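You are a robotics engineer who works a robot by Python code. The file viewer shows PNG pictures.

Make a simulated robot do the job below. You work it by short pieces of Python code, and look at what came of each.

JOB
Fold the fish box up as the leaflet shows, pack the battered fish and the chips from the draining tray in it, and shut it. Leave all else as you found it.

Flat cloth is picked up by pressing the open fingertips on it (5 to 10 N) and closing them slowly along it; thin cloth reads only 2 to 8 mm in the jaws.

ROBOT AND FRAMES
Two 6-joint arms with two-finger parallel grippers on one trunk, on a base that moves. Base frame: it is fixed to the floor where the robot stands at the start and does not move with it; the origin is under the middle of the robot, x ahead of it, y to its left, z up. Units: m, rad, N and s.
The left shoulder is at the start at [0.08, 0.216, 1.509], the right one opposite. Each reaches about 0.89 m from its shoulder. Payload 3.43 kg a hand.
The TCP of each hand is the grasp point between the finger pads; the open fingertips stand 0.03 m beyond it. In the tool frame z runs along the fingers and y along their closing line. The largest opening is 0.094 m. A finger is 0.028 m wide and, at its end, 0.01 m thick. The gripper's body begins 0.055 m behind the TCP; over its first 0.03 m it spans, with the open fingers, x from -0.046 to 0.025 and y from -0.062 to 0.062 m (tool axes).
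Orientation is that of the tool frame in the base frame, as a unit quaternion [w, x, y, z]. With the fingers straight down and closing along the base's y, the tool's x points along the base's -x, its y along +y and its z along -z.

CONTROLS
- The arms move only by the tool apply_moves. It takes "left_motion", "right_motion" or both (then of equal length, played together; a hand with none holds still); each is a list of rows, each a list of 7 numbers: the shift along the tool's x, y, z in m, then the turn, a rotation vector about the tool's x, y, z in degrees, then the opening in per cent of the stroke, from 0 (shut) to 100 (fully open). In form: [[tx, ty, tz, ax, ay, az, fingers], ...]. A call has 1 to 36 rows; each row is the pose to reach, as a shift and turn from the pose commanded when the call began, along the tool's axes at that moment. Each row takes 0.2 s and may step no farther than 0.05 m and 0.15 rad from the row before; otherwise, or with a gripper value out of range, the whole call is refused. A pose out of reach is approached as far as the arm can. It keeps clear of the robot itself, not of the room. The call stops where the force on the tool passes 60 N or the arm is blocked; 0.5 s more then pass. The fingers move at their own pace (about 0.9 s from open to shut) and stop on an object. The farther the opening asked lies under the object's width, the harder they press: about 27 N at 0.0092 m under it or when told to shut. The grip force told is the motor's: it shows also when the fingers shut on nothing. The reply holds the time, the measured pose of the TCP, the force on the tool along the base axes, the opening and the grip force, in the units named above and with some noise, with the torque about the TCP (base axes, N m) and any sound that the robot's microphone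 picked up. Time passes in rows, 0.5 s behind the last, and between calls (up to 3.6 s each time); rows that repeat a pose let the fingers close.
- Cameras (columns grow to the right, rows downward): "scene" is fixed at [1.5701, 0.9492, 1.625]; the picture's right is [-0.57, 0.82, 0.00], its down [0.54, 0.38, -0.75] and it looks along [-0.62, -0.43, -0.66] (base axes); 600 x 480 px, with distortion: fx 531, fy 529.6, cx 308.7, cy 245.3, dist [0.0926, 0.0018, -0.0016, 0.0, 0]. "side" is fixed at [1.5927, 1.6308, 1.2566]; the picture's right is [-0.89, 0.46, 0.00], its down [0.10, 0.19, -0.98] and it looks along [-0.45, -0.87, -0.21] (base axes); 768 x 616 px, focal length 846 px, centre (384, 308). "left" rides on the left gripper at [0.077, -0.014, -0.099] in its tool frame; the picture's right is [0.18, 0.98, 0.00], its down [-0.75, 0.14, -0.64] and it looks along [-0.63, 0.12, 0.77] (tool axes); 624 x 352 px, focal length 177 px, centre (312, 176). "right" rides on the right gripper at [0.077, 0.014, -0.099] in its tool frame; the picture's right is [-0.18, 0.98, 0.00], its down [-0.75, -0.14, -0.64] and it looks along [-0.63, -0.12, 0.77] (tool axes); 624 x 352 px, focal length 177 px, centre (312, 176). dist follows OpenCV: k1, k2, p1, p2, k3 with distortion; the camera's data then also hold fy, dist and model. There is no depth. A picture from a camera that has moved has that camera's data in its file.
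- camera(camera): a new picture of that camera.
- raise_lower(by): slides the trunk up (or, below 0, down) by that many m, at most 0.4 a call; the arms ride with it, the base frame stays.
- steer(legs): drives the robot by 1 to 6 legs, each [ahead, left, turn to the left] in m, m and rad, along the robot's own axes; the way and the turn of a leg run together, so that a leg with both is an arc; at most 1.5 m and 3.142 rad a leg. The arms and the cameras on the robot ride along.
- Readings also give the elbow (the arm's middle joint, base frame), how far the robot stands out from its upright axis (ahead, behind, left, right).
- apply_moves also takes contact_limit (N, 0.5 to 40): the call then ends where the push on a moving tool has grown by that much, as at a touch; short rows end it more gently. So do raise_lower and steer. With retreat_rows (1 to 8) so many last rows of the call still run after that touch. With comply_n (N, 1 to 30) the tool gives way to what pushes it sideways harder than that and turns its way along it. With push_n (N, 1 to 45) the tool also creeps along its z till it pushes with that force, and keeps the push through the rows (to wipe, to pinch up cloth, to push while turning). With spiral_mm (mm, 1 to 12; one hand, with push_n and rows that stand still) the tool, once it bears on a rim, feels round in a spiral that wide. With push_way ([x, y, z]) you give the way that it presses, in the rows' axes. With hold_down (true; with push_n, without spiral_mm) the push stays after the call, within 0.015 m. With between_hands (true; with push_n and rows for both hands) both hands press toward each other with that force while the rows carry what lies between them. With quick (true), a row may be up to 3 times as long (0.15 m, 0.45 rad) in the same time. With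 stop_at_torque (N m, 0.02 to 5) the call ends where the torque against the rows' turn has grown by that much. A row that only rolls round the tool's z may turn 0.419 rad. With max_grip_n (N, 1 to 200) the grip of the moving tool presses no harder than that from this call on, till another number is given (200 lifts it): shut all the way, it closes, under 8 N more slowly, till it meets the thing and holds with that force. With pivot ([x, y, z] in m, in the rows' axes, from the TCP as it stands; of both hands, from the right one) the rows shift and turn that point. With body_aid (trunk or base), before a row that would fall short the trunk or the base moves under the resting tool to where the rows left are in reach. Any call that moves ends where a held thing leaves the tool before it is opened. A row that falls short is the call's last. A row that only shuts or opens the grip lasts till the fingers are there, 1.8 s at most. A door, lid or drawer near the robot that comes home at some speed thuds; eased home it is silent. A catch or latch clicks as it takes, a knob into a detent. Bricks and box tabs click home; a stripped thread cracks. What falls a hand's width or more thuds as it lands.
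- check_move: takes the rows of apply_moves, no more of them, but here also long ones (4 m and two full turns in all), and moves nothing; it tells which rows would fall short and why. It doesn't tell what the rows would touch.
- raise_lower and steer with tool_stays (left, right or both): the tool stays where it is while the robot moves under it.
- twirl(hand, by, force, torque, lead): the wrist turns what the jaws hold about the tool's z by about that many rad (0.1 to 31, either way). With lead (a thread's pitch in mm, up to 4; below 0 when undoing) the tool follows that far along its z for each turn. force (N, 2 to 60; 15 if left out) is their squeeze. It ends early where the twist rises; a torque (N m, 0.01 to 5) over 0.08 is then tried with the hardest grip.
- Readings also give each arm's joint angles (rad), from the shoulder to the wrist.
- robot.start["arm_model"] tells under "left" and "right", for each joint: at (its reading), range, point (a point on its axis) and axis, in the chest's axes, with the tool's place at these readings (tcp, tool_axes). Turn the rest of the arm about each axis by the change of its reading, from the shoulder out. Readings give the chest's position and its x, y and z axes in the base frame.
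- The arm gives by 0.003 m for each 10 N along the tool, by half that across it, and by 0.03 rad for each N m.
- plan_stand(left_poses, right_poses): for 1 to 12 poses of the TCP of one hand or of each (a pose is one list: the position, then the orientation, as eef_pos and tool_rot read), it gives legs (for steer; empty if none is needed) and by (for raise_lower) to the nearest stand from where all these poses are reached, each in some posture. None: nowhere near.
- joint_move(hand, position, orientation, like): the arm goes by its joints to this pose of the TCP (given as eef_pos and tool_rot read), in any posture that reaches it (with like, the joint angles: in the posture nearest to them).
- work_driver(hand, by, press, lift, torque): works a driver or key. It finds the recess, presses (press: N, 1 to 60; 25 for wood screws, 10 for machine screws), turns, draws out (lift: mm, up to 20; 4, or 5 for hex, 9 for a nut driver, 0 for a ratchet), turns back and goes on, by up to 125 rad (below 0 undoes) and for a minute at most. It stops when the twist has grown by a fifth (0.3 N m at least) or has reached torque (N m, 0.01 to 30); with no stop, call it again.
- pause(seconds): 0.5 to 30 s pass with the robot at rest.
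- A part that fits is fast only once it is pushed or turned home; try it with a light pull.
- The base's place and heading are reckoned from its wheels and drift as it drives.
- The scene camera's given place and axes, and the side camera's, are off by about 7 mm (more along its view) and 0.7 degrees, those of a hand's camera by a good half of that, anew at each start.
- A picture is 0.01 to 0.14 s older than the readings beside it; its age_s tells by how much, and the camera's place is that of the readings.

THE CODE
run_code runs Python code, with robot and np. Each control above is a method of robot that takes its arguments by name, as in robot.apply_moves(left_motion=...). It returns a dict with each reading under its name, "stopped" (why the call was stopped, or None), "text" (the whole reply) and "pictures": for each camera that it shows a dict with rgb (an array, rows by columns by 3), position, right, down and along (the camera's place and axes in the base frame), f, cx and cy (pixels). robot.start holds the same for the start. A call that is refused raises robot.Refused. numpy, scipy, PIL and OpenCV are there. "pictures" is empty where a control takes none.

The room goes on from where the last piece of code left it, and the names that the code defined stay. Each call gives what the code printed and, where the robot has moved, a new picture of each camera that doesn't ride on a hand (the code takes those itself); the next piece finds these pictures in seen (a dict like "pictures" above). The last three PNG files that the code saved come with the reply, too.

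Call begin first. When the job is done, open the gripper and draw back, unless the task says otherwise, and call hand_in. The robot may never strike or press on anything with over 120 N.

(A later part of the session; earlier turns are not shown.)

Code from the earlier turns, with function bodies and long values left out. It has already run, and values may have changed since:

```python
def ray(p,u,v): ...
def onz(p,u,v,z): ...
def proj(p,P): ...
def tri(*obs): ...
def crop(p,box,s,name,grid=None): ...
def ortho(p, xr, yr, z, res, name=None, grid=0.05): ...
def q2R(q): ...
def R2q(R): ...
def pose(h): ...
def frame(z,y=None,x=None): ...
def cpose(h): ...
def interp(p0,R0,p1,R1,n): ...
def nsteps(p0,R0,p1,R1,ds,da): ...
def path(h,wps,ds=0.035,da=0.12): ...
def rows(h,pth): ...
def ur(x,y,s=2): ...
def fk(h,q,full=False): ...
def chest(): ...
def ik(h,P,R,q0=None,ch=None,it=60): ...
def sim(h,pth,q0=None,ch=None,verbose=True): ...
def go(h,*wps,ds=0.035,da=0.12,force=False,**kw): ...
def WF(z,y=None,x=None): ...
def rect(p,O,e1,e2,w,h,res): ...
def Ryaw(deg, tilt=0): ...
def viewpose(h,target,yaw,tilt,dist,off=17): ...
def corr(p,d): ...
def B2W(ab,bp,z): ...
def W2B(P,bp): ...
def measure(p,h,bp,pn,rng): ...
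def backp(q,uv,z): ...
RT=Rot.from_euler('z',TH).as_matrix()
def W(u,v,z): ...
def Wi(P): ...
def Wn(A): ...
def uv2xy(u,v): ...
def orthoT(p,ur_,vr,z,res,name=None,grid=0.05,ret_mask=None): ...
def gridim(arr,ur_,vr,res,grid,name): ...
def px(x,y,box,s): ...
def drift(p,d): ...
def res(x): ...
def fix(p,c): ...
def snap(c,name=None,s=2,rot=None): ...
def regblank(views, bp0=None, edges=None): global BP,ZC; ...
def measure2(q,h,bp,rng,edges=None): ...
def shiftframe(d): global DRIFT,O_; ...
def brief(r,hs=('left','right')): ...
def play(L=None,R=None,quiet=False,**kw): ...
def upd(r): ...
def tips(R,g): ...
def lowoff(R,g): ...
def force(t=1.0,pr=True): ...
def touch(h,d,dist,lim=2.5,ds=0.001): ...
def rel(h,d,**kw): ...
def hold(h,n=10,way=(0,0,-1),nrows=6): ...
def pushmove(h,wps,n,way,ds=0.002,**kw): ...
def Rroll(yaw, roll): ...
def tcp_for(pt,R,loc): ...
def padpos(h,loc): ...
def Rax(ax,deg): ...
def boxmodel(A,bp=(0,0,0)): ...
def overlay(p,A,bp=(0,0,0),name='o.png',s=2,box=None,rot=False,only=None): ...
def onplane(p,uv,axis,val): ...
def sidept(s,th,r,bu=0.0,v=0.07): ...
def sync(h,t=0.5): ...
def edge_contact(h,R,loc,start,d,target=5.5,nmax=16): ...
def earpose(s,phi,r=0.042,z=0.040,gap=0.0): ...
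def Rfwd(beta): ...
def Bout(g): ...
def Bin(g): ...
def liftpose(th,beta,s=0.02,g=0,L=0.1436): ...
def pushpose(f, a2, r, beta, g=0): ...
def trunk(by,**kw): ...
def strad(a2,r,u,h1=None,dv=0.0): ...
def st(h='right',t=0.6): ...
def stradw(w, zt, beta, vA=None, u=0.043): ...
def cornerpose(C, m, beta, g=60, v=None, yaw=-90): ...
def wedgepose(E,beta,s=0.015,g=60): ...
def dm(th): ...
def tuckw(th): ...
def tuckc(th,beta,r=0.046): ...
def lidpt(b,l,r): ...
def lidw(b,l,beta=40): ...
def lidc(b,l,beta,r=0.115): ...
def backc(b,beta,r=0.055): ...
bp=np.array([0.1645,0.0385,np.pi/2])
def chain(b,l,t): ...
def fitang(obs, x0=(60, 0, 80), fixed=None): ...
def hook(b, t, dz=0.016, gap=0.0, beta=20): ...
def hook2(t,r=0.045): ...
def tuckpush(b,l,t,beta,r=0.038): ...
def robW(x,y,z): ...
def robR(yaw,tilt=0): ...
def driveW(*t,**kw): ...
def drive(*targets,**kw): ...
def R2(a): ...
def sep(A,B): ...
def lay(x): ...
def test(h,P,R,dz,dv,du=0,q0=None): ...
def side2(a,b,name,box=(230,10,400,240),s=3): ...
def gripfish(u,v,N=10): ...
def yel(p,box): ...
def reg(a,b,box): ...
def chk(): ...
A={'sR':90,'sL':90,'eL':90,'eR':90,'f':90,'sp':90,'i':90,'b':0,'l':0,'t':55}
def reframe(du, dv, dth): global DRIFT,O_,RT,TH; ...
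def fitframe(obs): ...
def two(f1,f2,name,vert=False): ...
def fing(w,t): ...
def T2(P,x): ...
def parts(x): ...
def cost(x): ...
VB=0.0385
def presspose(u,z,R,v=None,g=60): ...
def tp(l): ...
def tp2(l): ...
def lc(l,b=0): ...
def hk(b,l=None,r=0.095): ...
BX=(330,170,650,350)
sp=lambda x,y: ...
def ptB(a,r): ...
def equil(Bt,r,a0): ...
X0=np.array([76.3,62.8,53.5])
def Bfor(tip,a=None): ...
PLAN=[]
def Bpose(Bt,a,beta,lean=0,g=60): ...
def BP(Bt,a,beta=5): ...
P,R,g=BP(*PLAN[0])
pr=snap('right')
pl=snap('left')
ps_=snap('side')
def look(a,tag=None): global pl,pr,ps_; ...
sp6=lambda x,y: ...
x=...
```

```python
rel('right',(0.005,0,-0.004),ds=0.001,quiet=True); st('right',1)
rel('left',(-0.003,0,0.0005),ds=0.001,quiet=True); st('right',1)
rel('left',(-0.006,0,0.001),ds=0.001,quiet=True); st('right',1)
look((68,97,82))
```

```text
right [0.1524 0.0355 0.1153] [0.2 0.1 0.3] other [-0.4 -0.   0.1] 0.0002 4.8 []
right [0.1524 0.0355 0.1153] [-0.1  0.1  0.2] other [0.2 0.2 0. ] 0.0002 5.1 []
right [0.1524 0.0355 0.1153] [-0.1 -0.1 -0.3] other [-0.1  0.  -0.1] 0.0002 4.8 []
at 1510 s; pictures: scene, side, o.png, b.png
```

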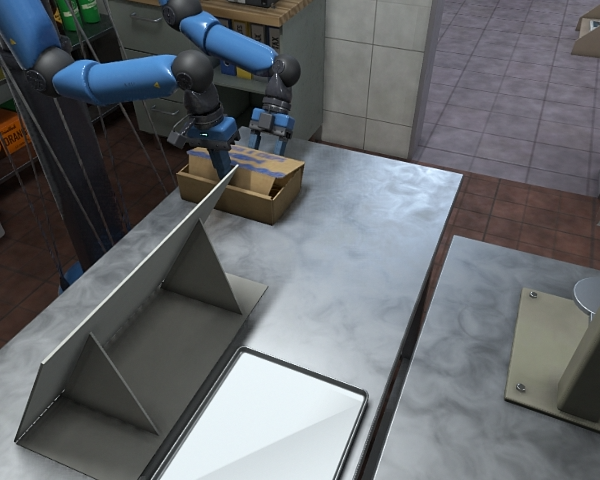

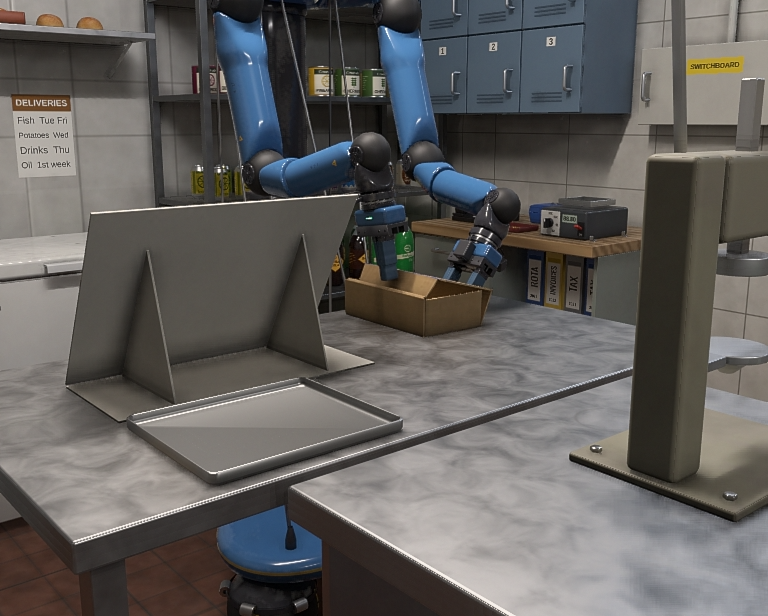

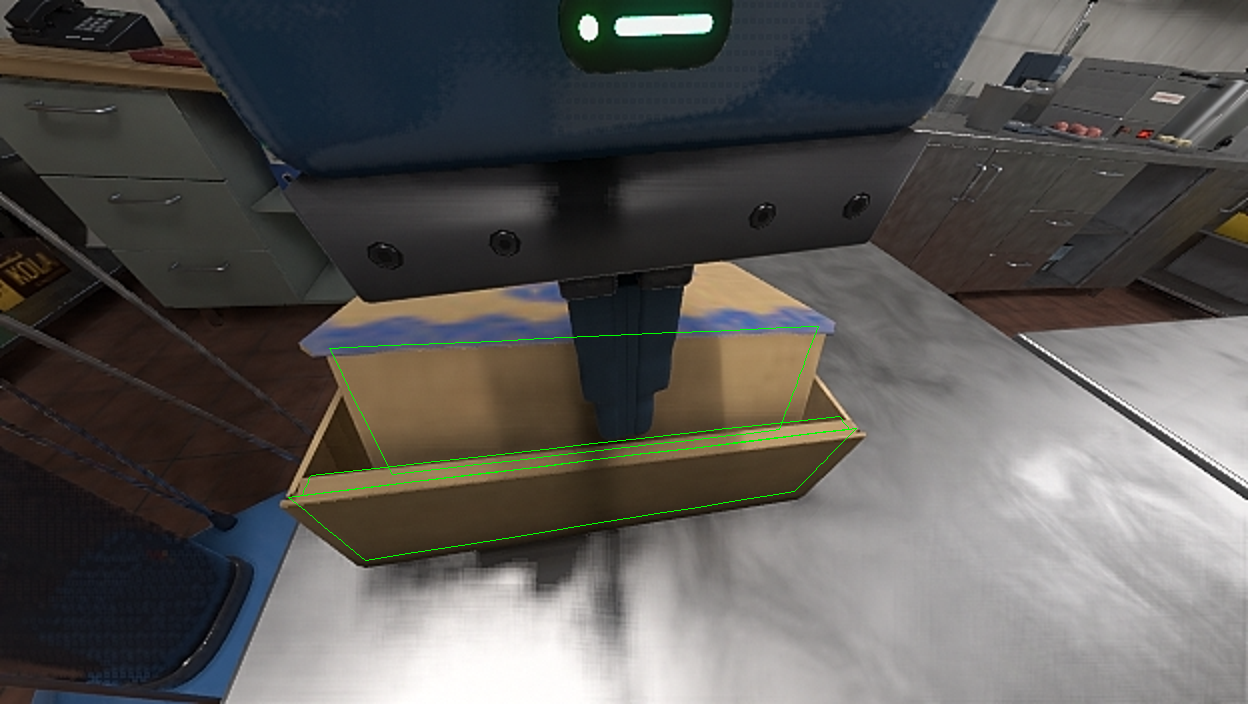

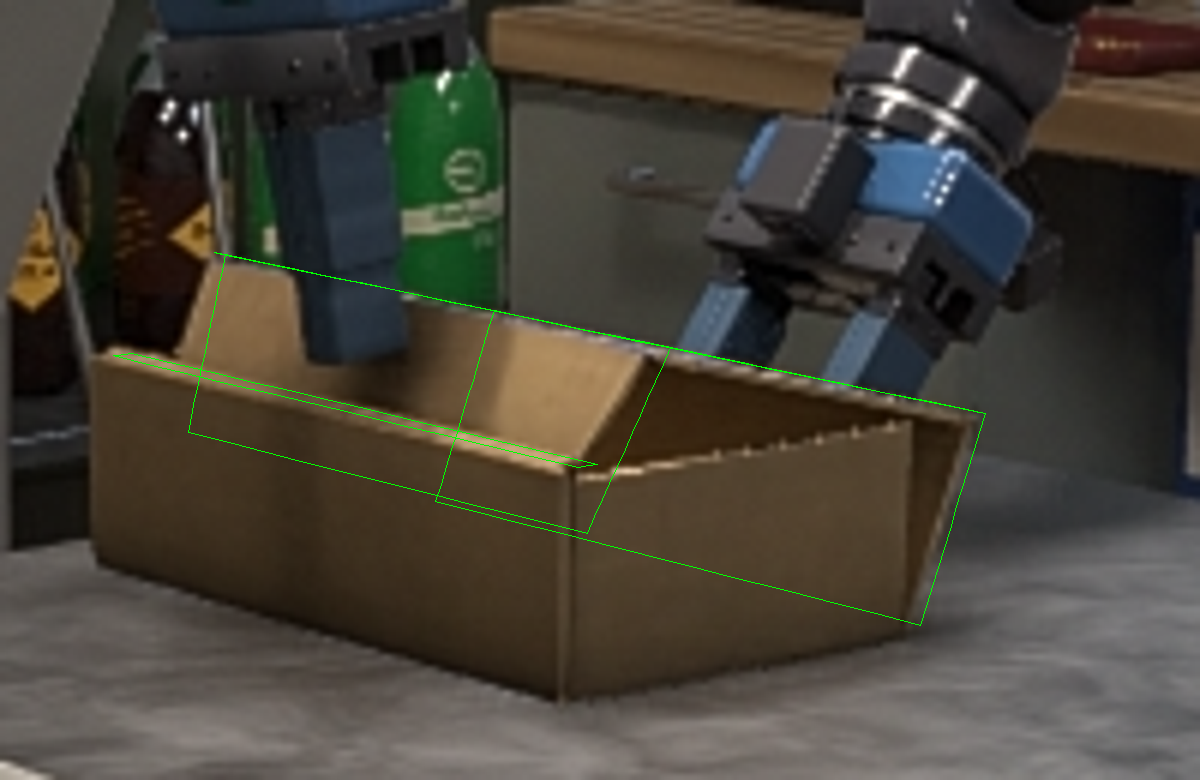

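```python
bp=np.array([0.1675,0.0385,np.pi/2]); HB=np.array([bp[0]-0.144,0.0012])
x=fitang([(ps_,sp6(648,354),'t',1),(ps_,sp6(978,415),'b',2),(pr,ur(328,356),'t',0),(pr,ur(823,334),'t',1)],x0=(70,94,77)); print(chain(*x))
R0=Ryaw(90,0)
def lidtop(b,l,r=0.102,dz=0):
    C,m=lidpt(b,l,r); c=C+0.004*m
    return (W(c[0],VB,c[1]+dz)-R0@np.array([0.010,0,0.026]),R0,60)
P,R,g=lidtop(x[0],x[1]); print(Wi(P))
p,Rc_=cpose('right')
go('right',(p+RT@np.array([0.004,0,0.028]),Rc_,0),(W(0.12,VB,0.146),R0,60),(P+[0,0,0.02],R0,60),(P+[0,0,0.02],R0,60),(P+[0,0,0.02],R0,60),ds=0.008,quiet=True)
go('right',(P+[0,0,0.003],R0,60),ds=0.003,quiet=True); st('right')
Pl,Rl,_=backc(x[0],45,0.052)
go('left',(Pl+RT@np.array([-0.022,0,-0.015]),Rl,60),(Pl+RT@np.array([-0.012,0,0]),Rl,60),ds=0.006,quiet=True)
go('left',(Pl+RT@np.array([-0.002,0,0]),Rl,60),ds=0.002,quiet=True); st('left')
look(x)
```

```text
b,l,t [68.7 96.8 77. ] res [ 2.1 -0.3 -0.2 -0.2  0.8 -1.   0.3  0.6]
(array([-0.0017,  0.066 ]), array([0.1256, 0.0988]), array([0.1533, 0.0456]))
[0.0853 0.0385 0.1242]
right [0.0844 0.0382 0.128 ] [ 0.2 -0.  -0. ] other [ 0.4 -0.2 -0.1] 0.0562 0.0 []
left [-0.0299  0.0372  0.0578] [-0. -0.  0.] other [0.  0.5 0.2] 0.0562 0.1 []
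at 1519 s; pictures: scene, side, o.png, b.png
```

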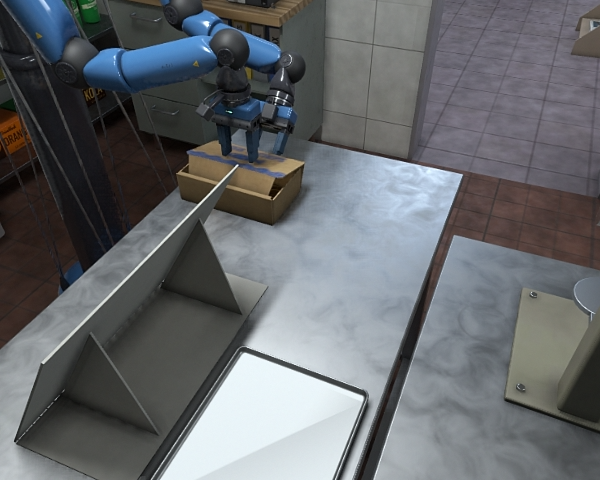

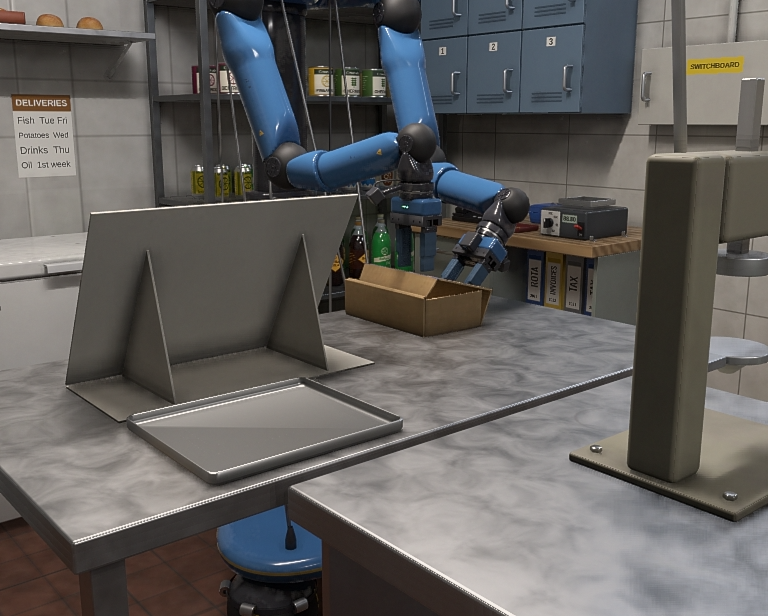

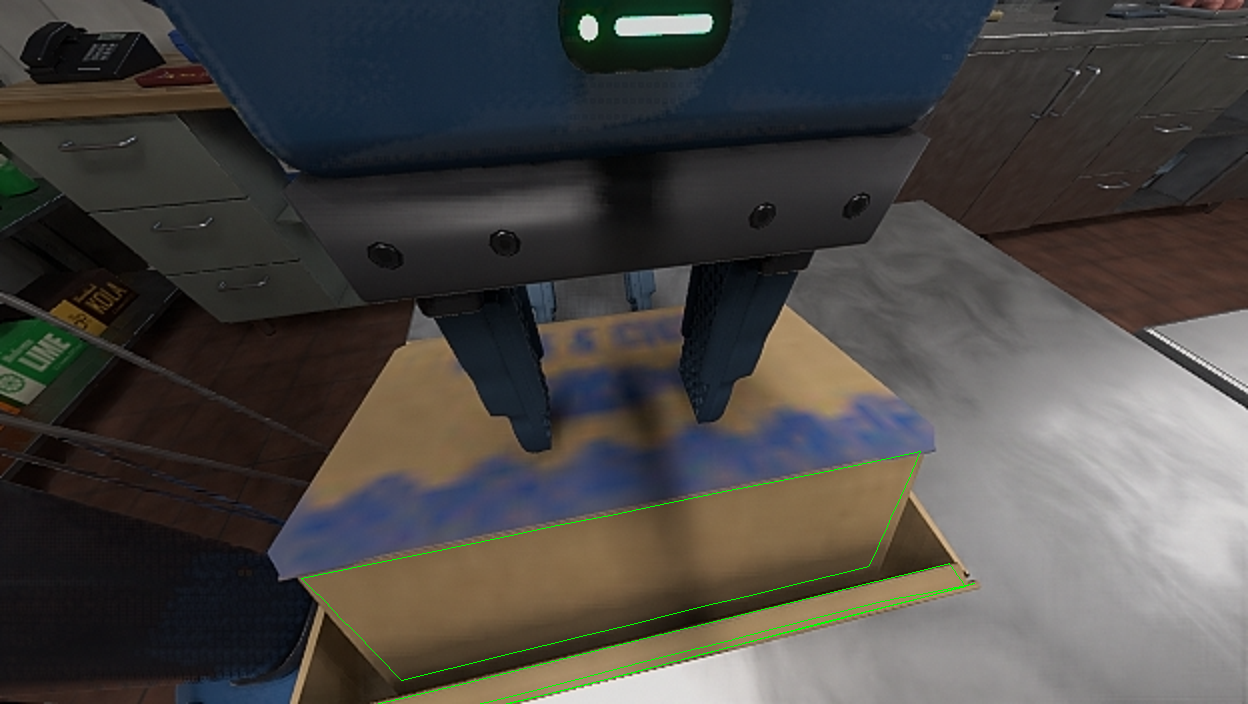

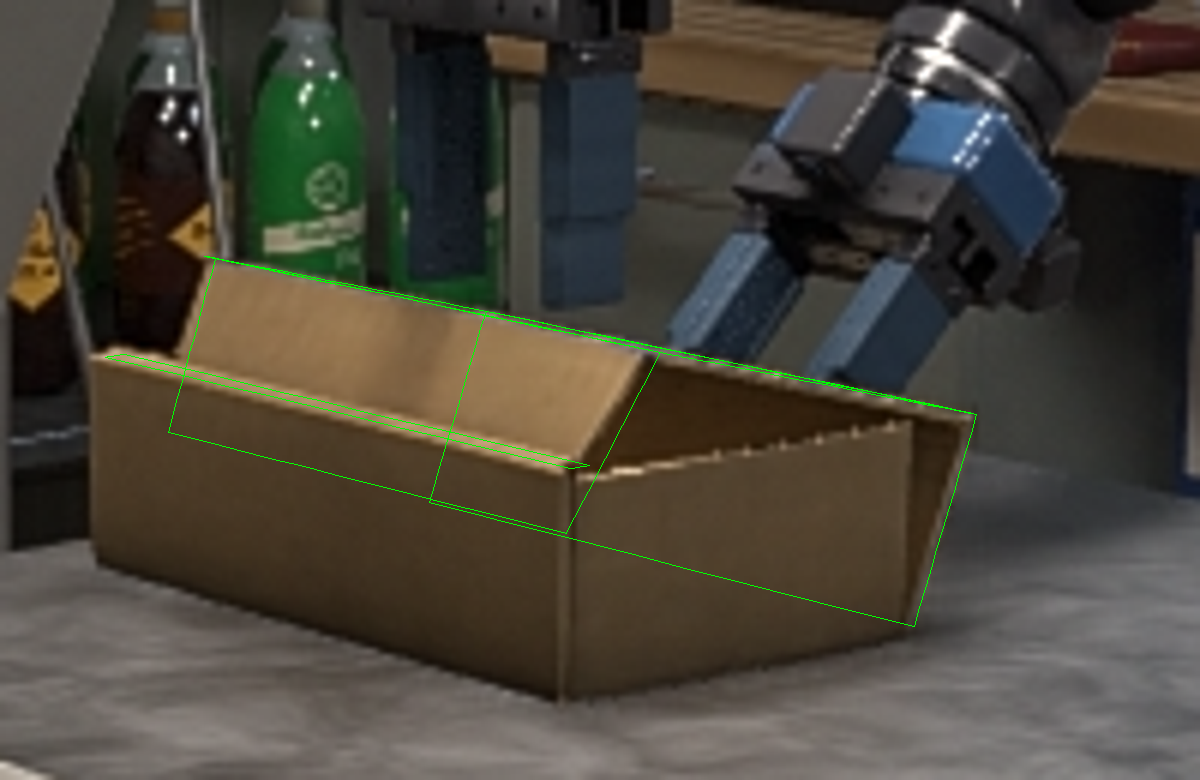

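```python
def both(s0,s1,n):
    L=[];Rr=[]
    for s in np.linspace(s0,s1,n):
        b=68.7+s*(90-68.7); ph=14.5*(1-s)**1.15+0.0
        L.append(backc(b,45,0.052)); Rr.append(lidtop(b,180-ph-b))
    pL=path('left',L,0.003); pR=path('right',Rr,0.003)
    n=max(len(pL),len(pR)); pL=[pL[0]]*(n-len(pL))+pL; pR=[pR[0]]*(n-len(pR))+pR
    assert sim('left',pL,verbose=False) and sim('right',pR,verbose=False)
    play(L=pL,R=pR,quiet=True); F=st('right',1); print('  left at',Wi(pose('left')[0]),'b',round(b,1),'phi',round(ph,1)); return F
F=both(0,0.35,10)
if abs(F).max()<6: F=both(0.38,0.7,10)
look((83.6,92.7,84))
```

```text
right [0.0949 0.0386 0.1188] [ 0.5 -0.1  1.1] other [-1.5 -0.  -0.6] 0.056 0.4 []
  left at [-0.0217  0.0386  0.0615] b 76.2 phi 8.8
right [0.1056 0.0394 0.1122] [-0.2 -0.3  0.2] other [-1.  -0.  -0.3] 0.056 0.1 []
  left at [-0.0153  0.0378  0.0621] b 83.6 phi 3.6
at 1526 s; pictures: scene, side, o.png, b.png
```

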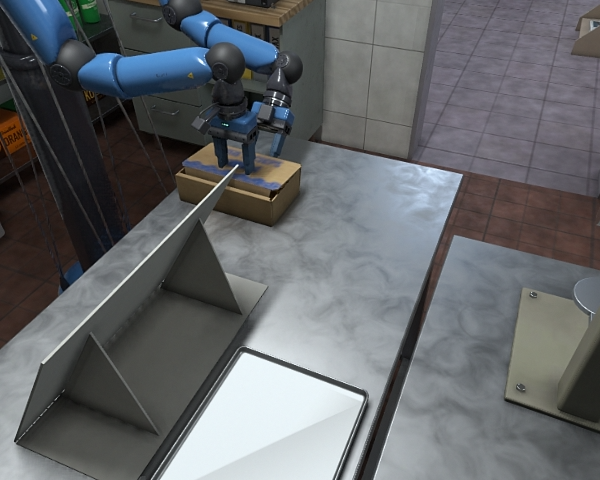

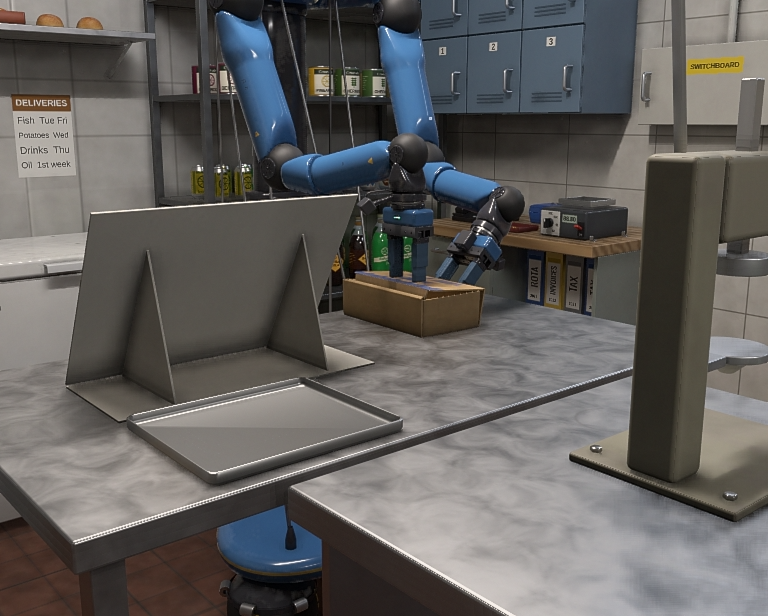

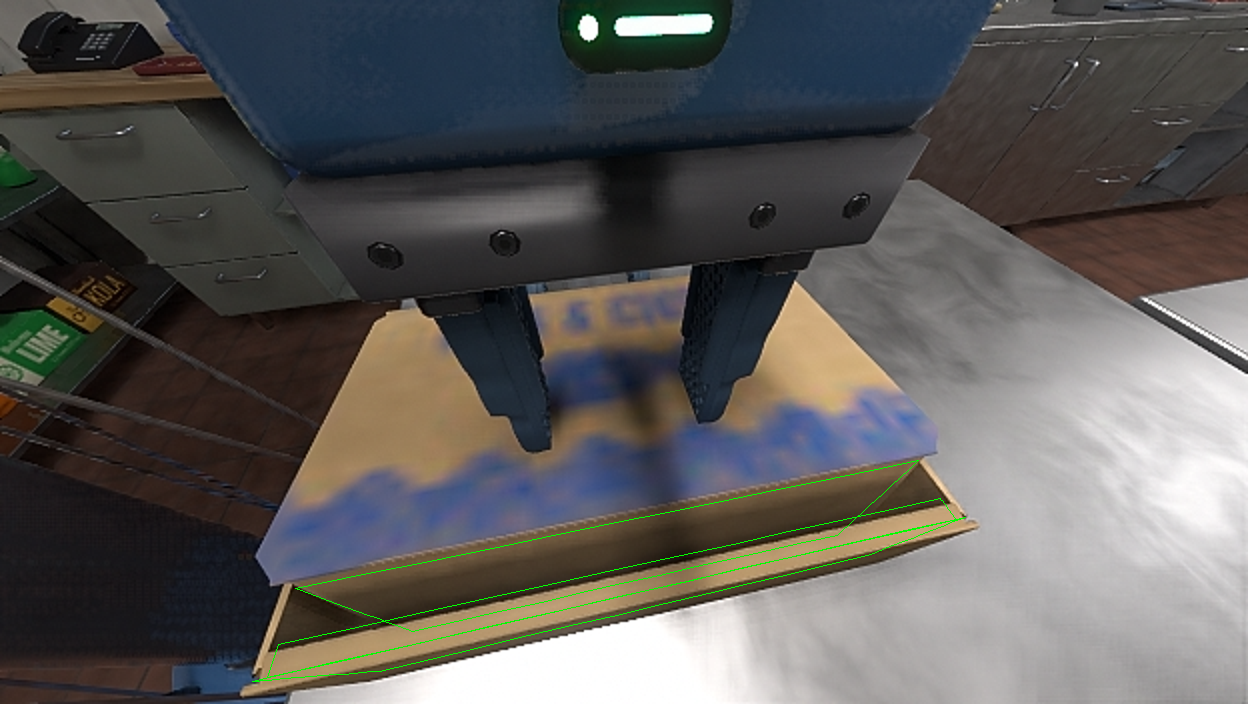

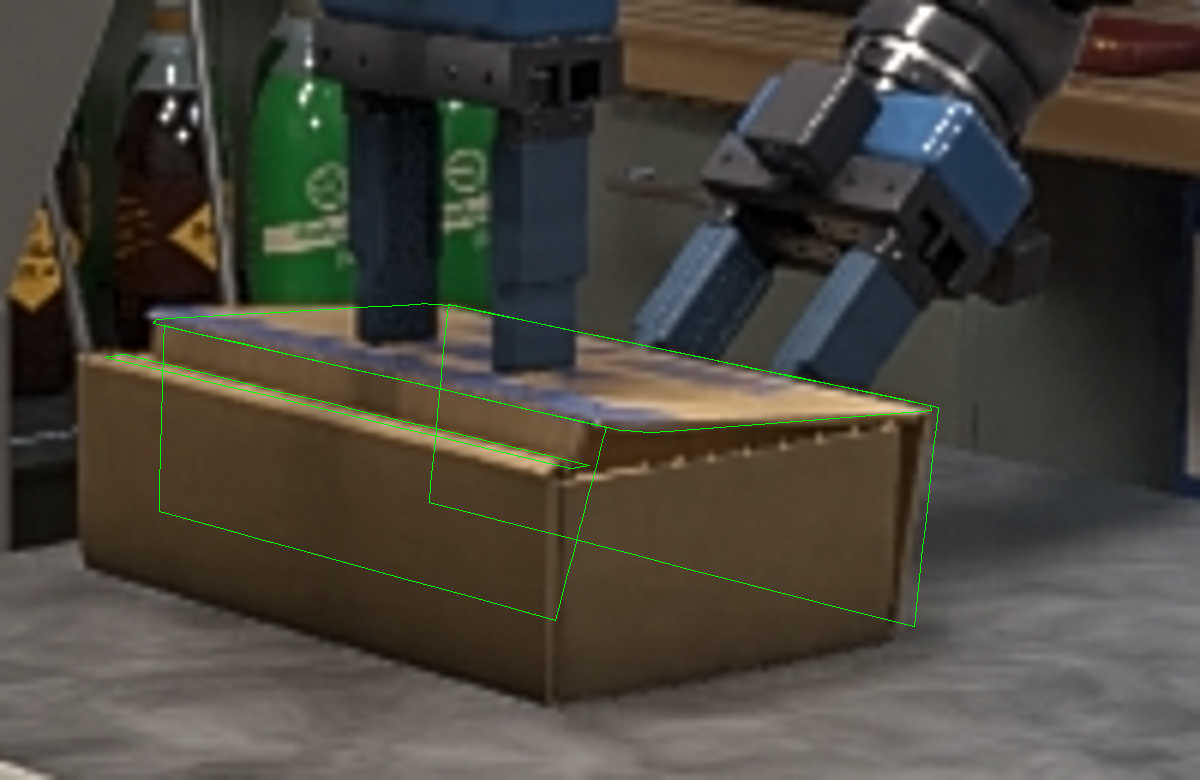

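```python
F=both(0.73,0.95,8)
for k in range(6):
    if F[2]>3.5: break
    rel('right',(0.0003,0,-0.001),ds=0.001,quiet=True); F=st('right',1)
bp=np.array([0.1735,0.0385,np.pi/2]); look((86,94,86))
```

```text
right [0.1139 0.037  0.1062] [-0.3  0.3  0.3] other [-0.3  0.2 -0.2] 0.0561 0.1 []
  left at [-0.0101  0.0379  0.0656] b 88.9 phi 0.5
right [0.1139 0.0371 0.1061] [ 0.2 -0.4  0.8] other [-0.2 -0.1  0.1] 0.0559 0.1 []
right [0.1142 0.0387 0.1039] [ 0.1 -0.1  0.5] other [-0.3  0.  -0.2] 0.0559 0.1 []
right [0.1146 0.0385 0.1038] [ 0.  -0.2  0.7] other [-0.   0.1  0. ] 0.0559 0.0 []
right [0.1146 0.0376 0.103 ] [-0.3 -0.5  0.7] other [-0.3 -0.1 -0.2] 0.0559 0.0 []
right [0.1144 0.0387 0.1013] [-0.6  0.4  1. ] other [-0.1 -0.1 -0.1] 0.0558 0.0 []
right [0.1148 0.0391 0.1008] [-1.2 -1.   2.2] other [-0.6  0.  -0.1] 0.0561 0.5 []
at 1538 s; pictures: scene, side, o.png, b.png
```

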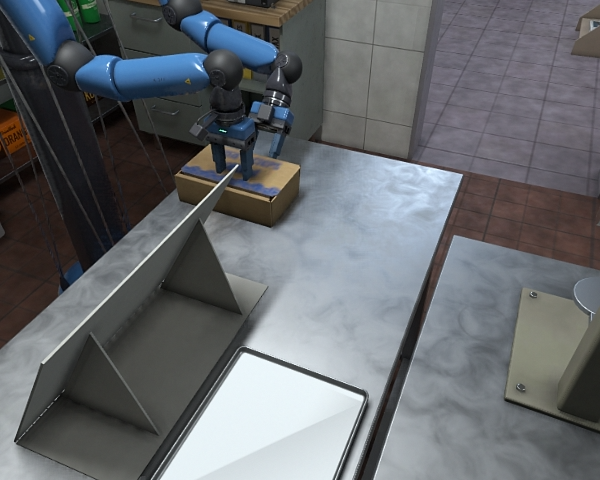

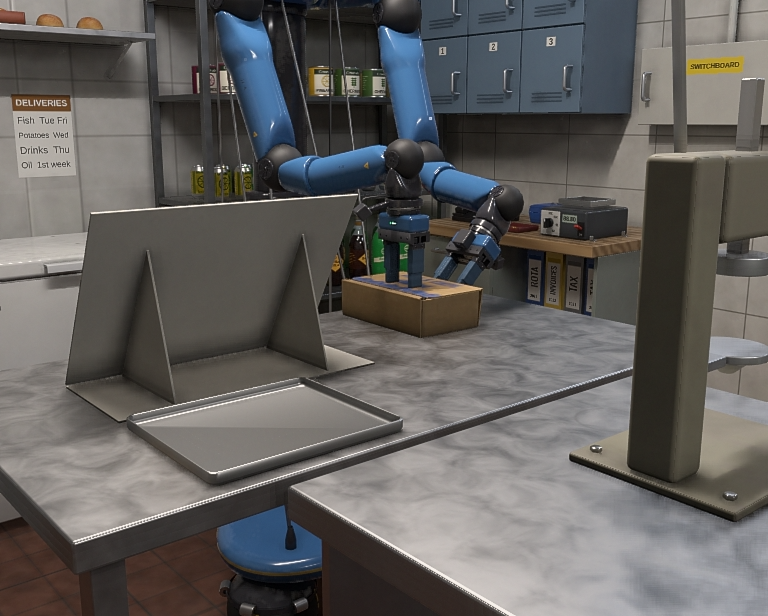

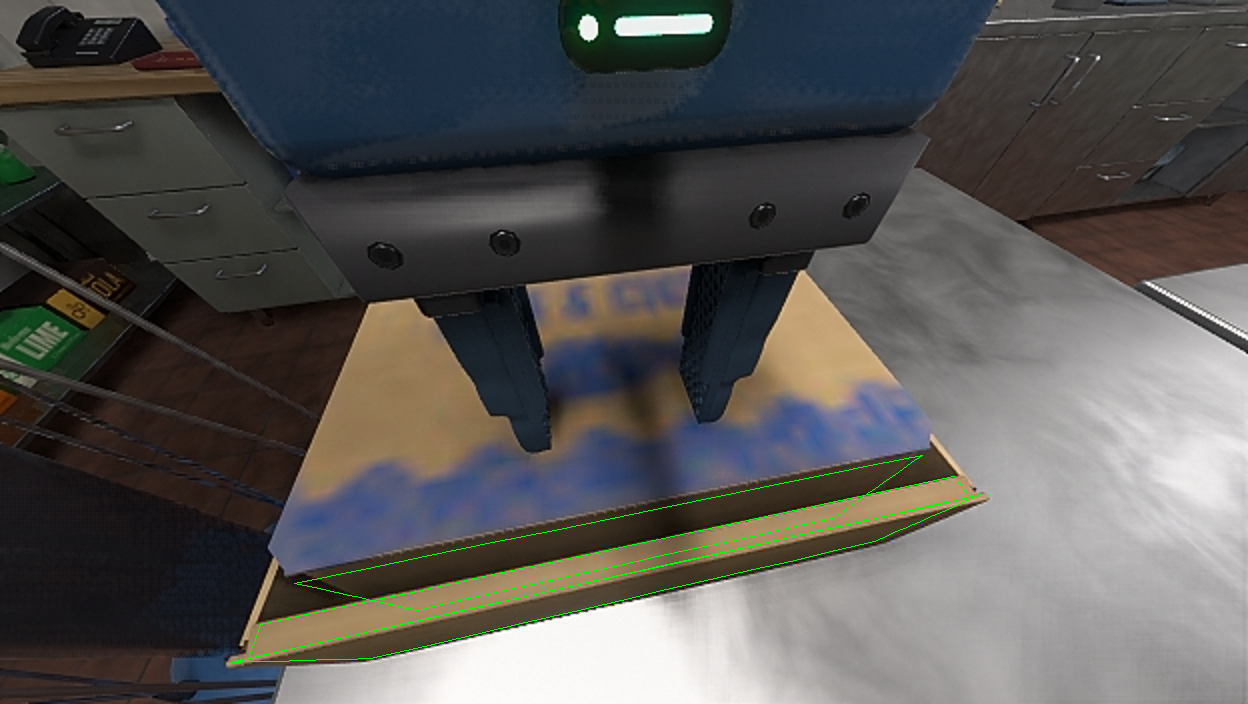

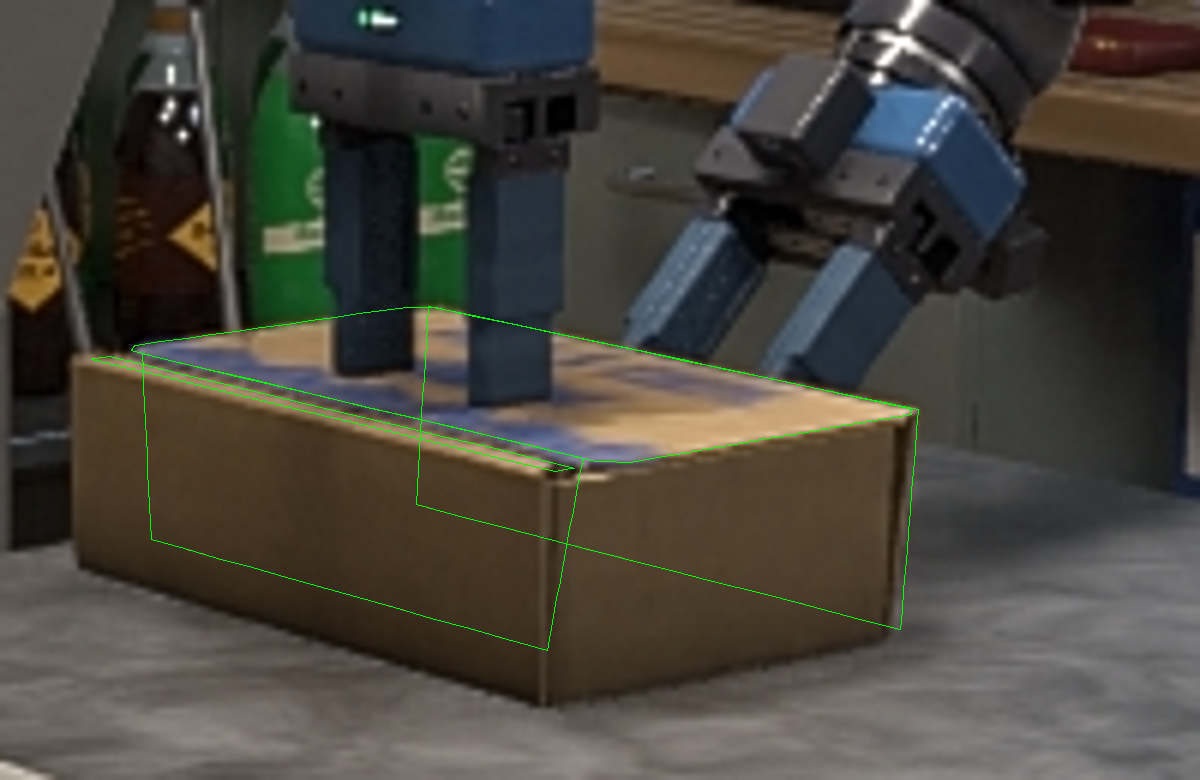

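```python
rel('right',(0,0,0.02),ds=0.002,quiet=True); st('right',3)
ps_=snap('side'); overlay(ps_,{**A,'b':85,'l':95,'t':85},bp,'a.png',s=6,box=(330,220,530,350),only=('l',))
P,R,g=cornerpose((bp[0]+0.003,0.045),(1,0),15,60,yaw=90)
go('right',(W(0.21,VB,0.125),R,60),(P+RT@np.array([0.015,0,0]),R),ds=0.012,quiet=True)
go('right',(P+RT@np.array([0.001,0,0]),R),ds=0.002,quiet=True); st('right')
look((85,95,85))
```

```text
right [0.1169 0.0384 0.1201] [ 0.2 -0.  -0.1] other [-0.7  0.  -0.3] 0.0559 0.0 []
right [0.1985 0.0392 0.0686] [-0.2 -0.2  0.1] other [-0.4 -0.1 -0.1] 0.0559 0.0 []
at 1549 s; pictures: scene, side, a.png, o.png, b.png
```

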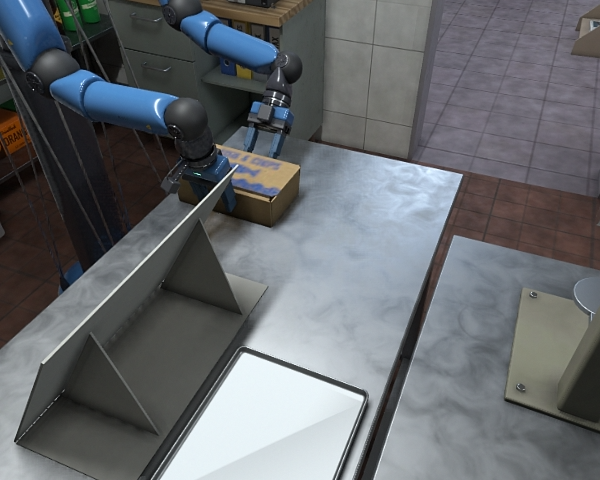

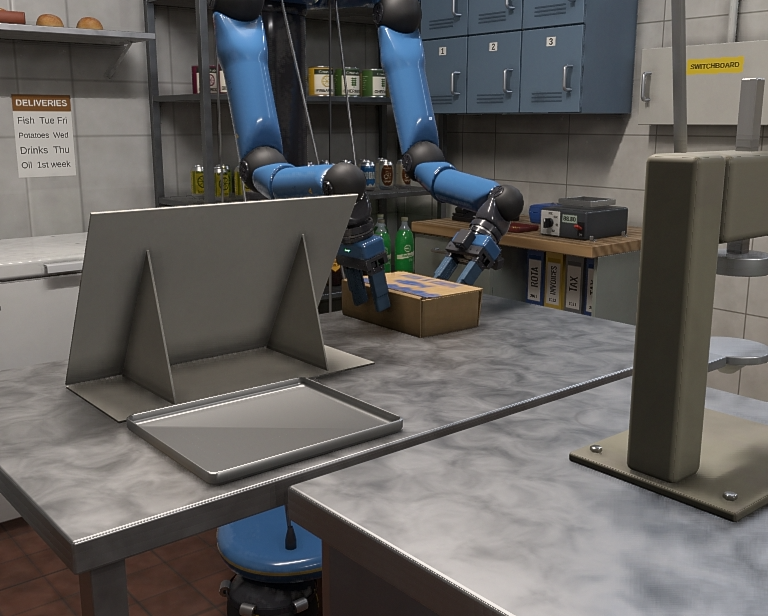

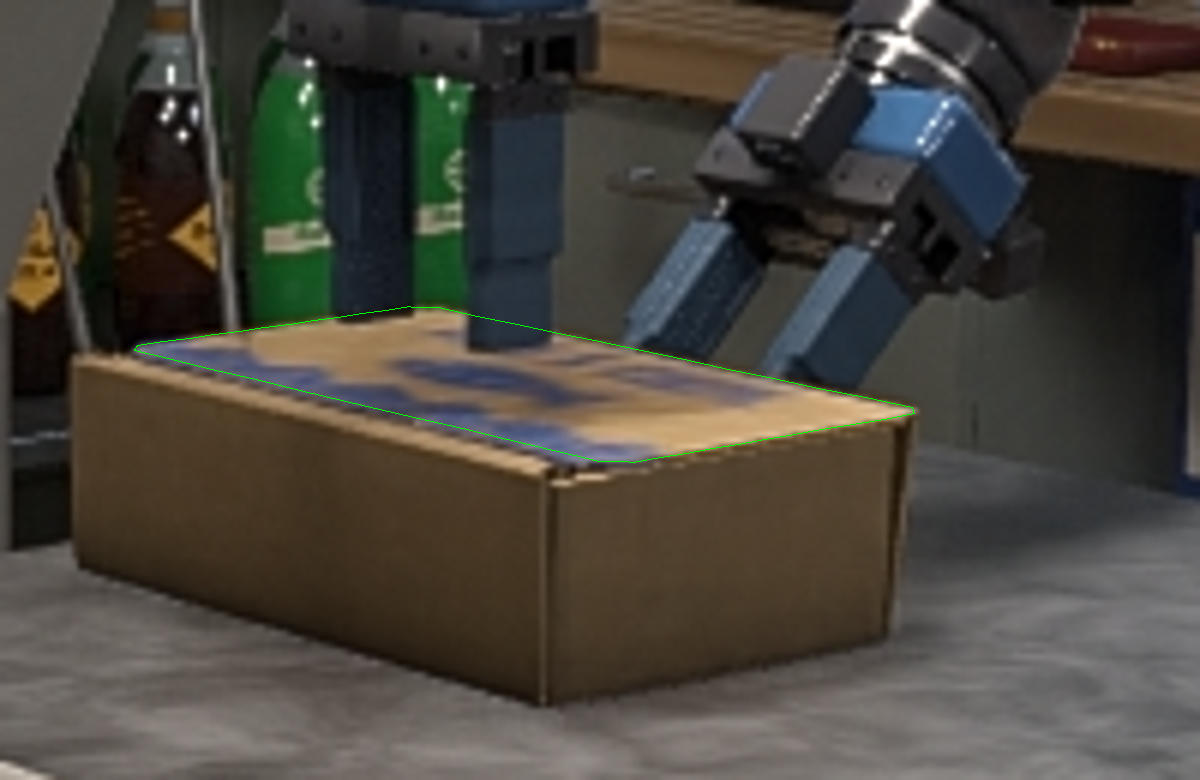

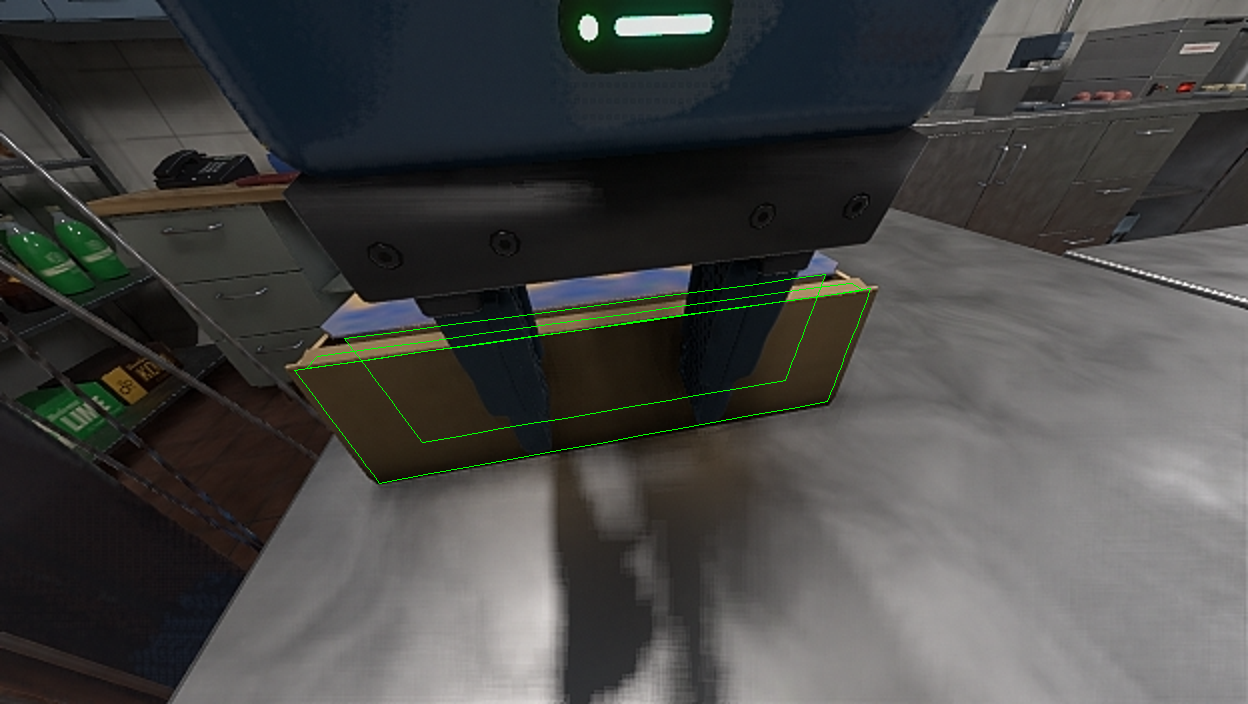

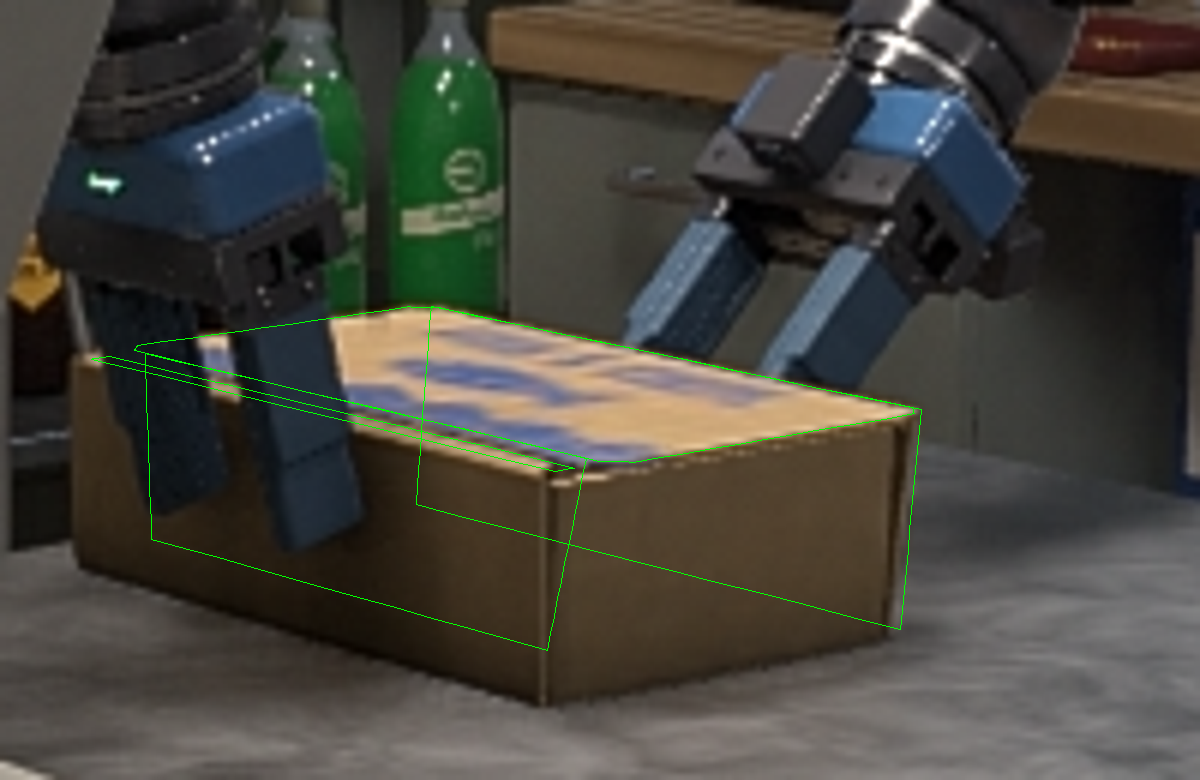

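```python
rel('right',(0,0,-0.016),ds=0.004,quiet=True)
for k in range(12):
    rel('left',(0.0012,0,0),ds=0.001,quiet=True); F=st('left',1)
    if F[0]<-3.2: break
look((90,90,88))
pl=snap('left','l0.png')
```

```text
left [-0.0091  0.0388  0.0654] [-0.9 -0.3 -0.2] other [-0.4 -0.3 -0. ] 0.0562 0.0 []
left [-0.0084  0.0378  0.0656] [-1.3  0.  -0.3] other [ 0.5  0.  -0.1] 0.0562 0.0 []
left [-0.0063  0.0378  0.0635] [-1.3 -0.2 -0.2] other [ 0.6  0.1 -0.1] 0.0562 0.0 []
left [-0.0055  0.0376  0.0639] [-1.8 -0.1 -0.4] other [ 0.9 -0.1 -0.1] 0.0562 0.1 []
left [-0.005   0.0374  0.0646] [-2.2 -0.2 -0.4] other [ 1.  -0.1  0.1] 0.0562 0.0 []
left [-0.0037  0.0387  0.0647] [-2.   0.2  0.1] other [ 0.7 -0.   0.2] 0.0562 0.1 []
left [-0.0024  0.0374  0.0642] [-2.3 -0.1 -0.1] other [1. 0. 0.] 0.0562 0.1 []
left [-0.0008  0.037   0.0642] [-2.2  0.4 -0.4] other [ 0.9 -0.   0.2] 0.0562 0.1 []
left [-0.0025  0.038   0.065 ] [-2.3 -0.9  0.7] other [1.4 0.1 0.1] 0.0564 0.7 []
left [-0.0007  0.038   0.0645] [-3.7  0.1  0.8] other [ 2.6  0.  -0.2] 0.056 0.1 []
at 1567 s; pictures: scene, side, o.png, b.png, l0.png
```

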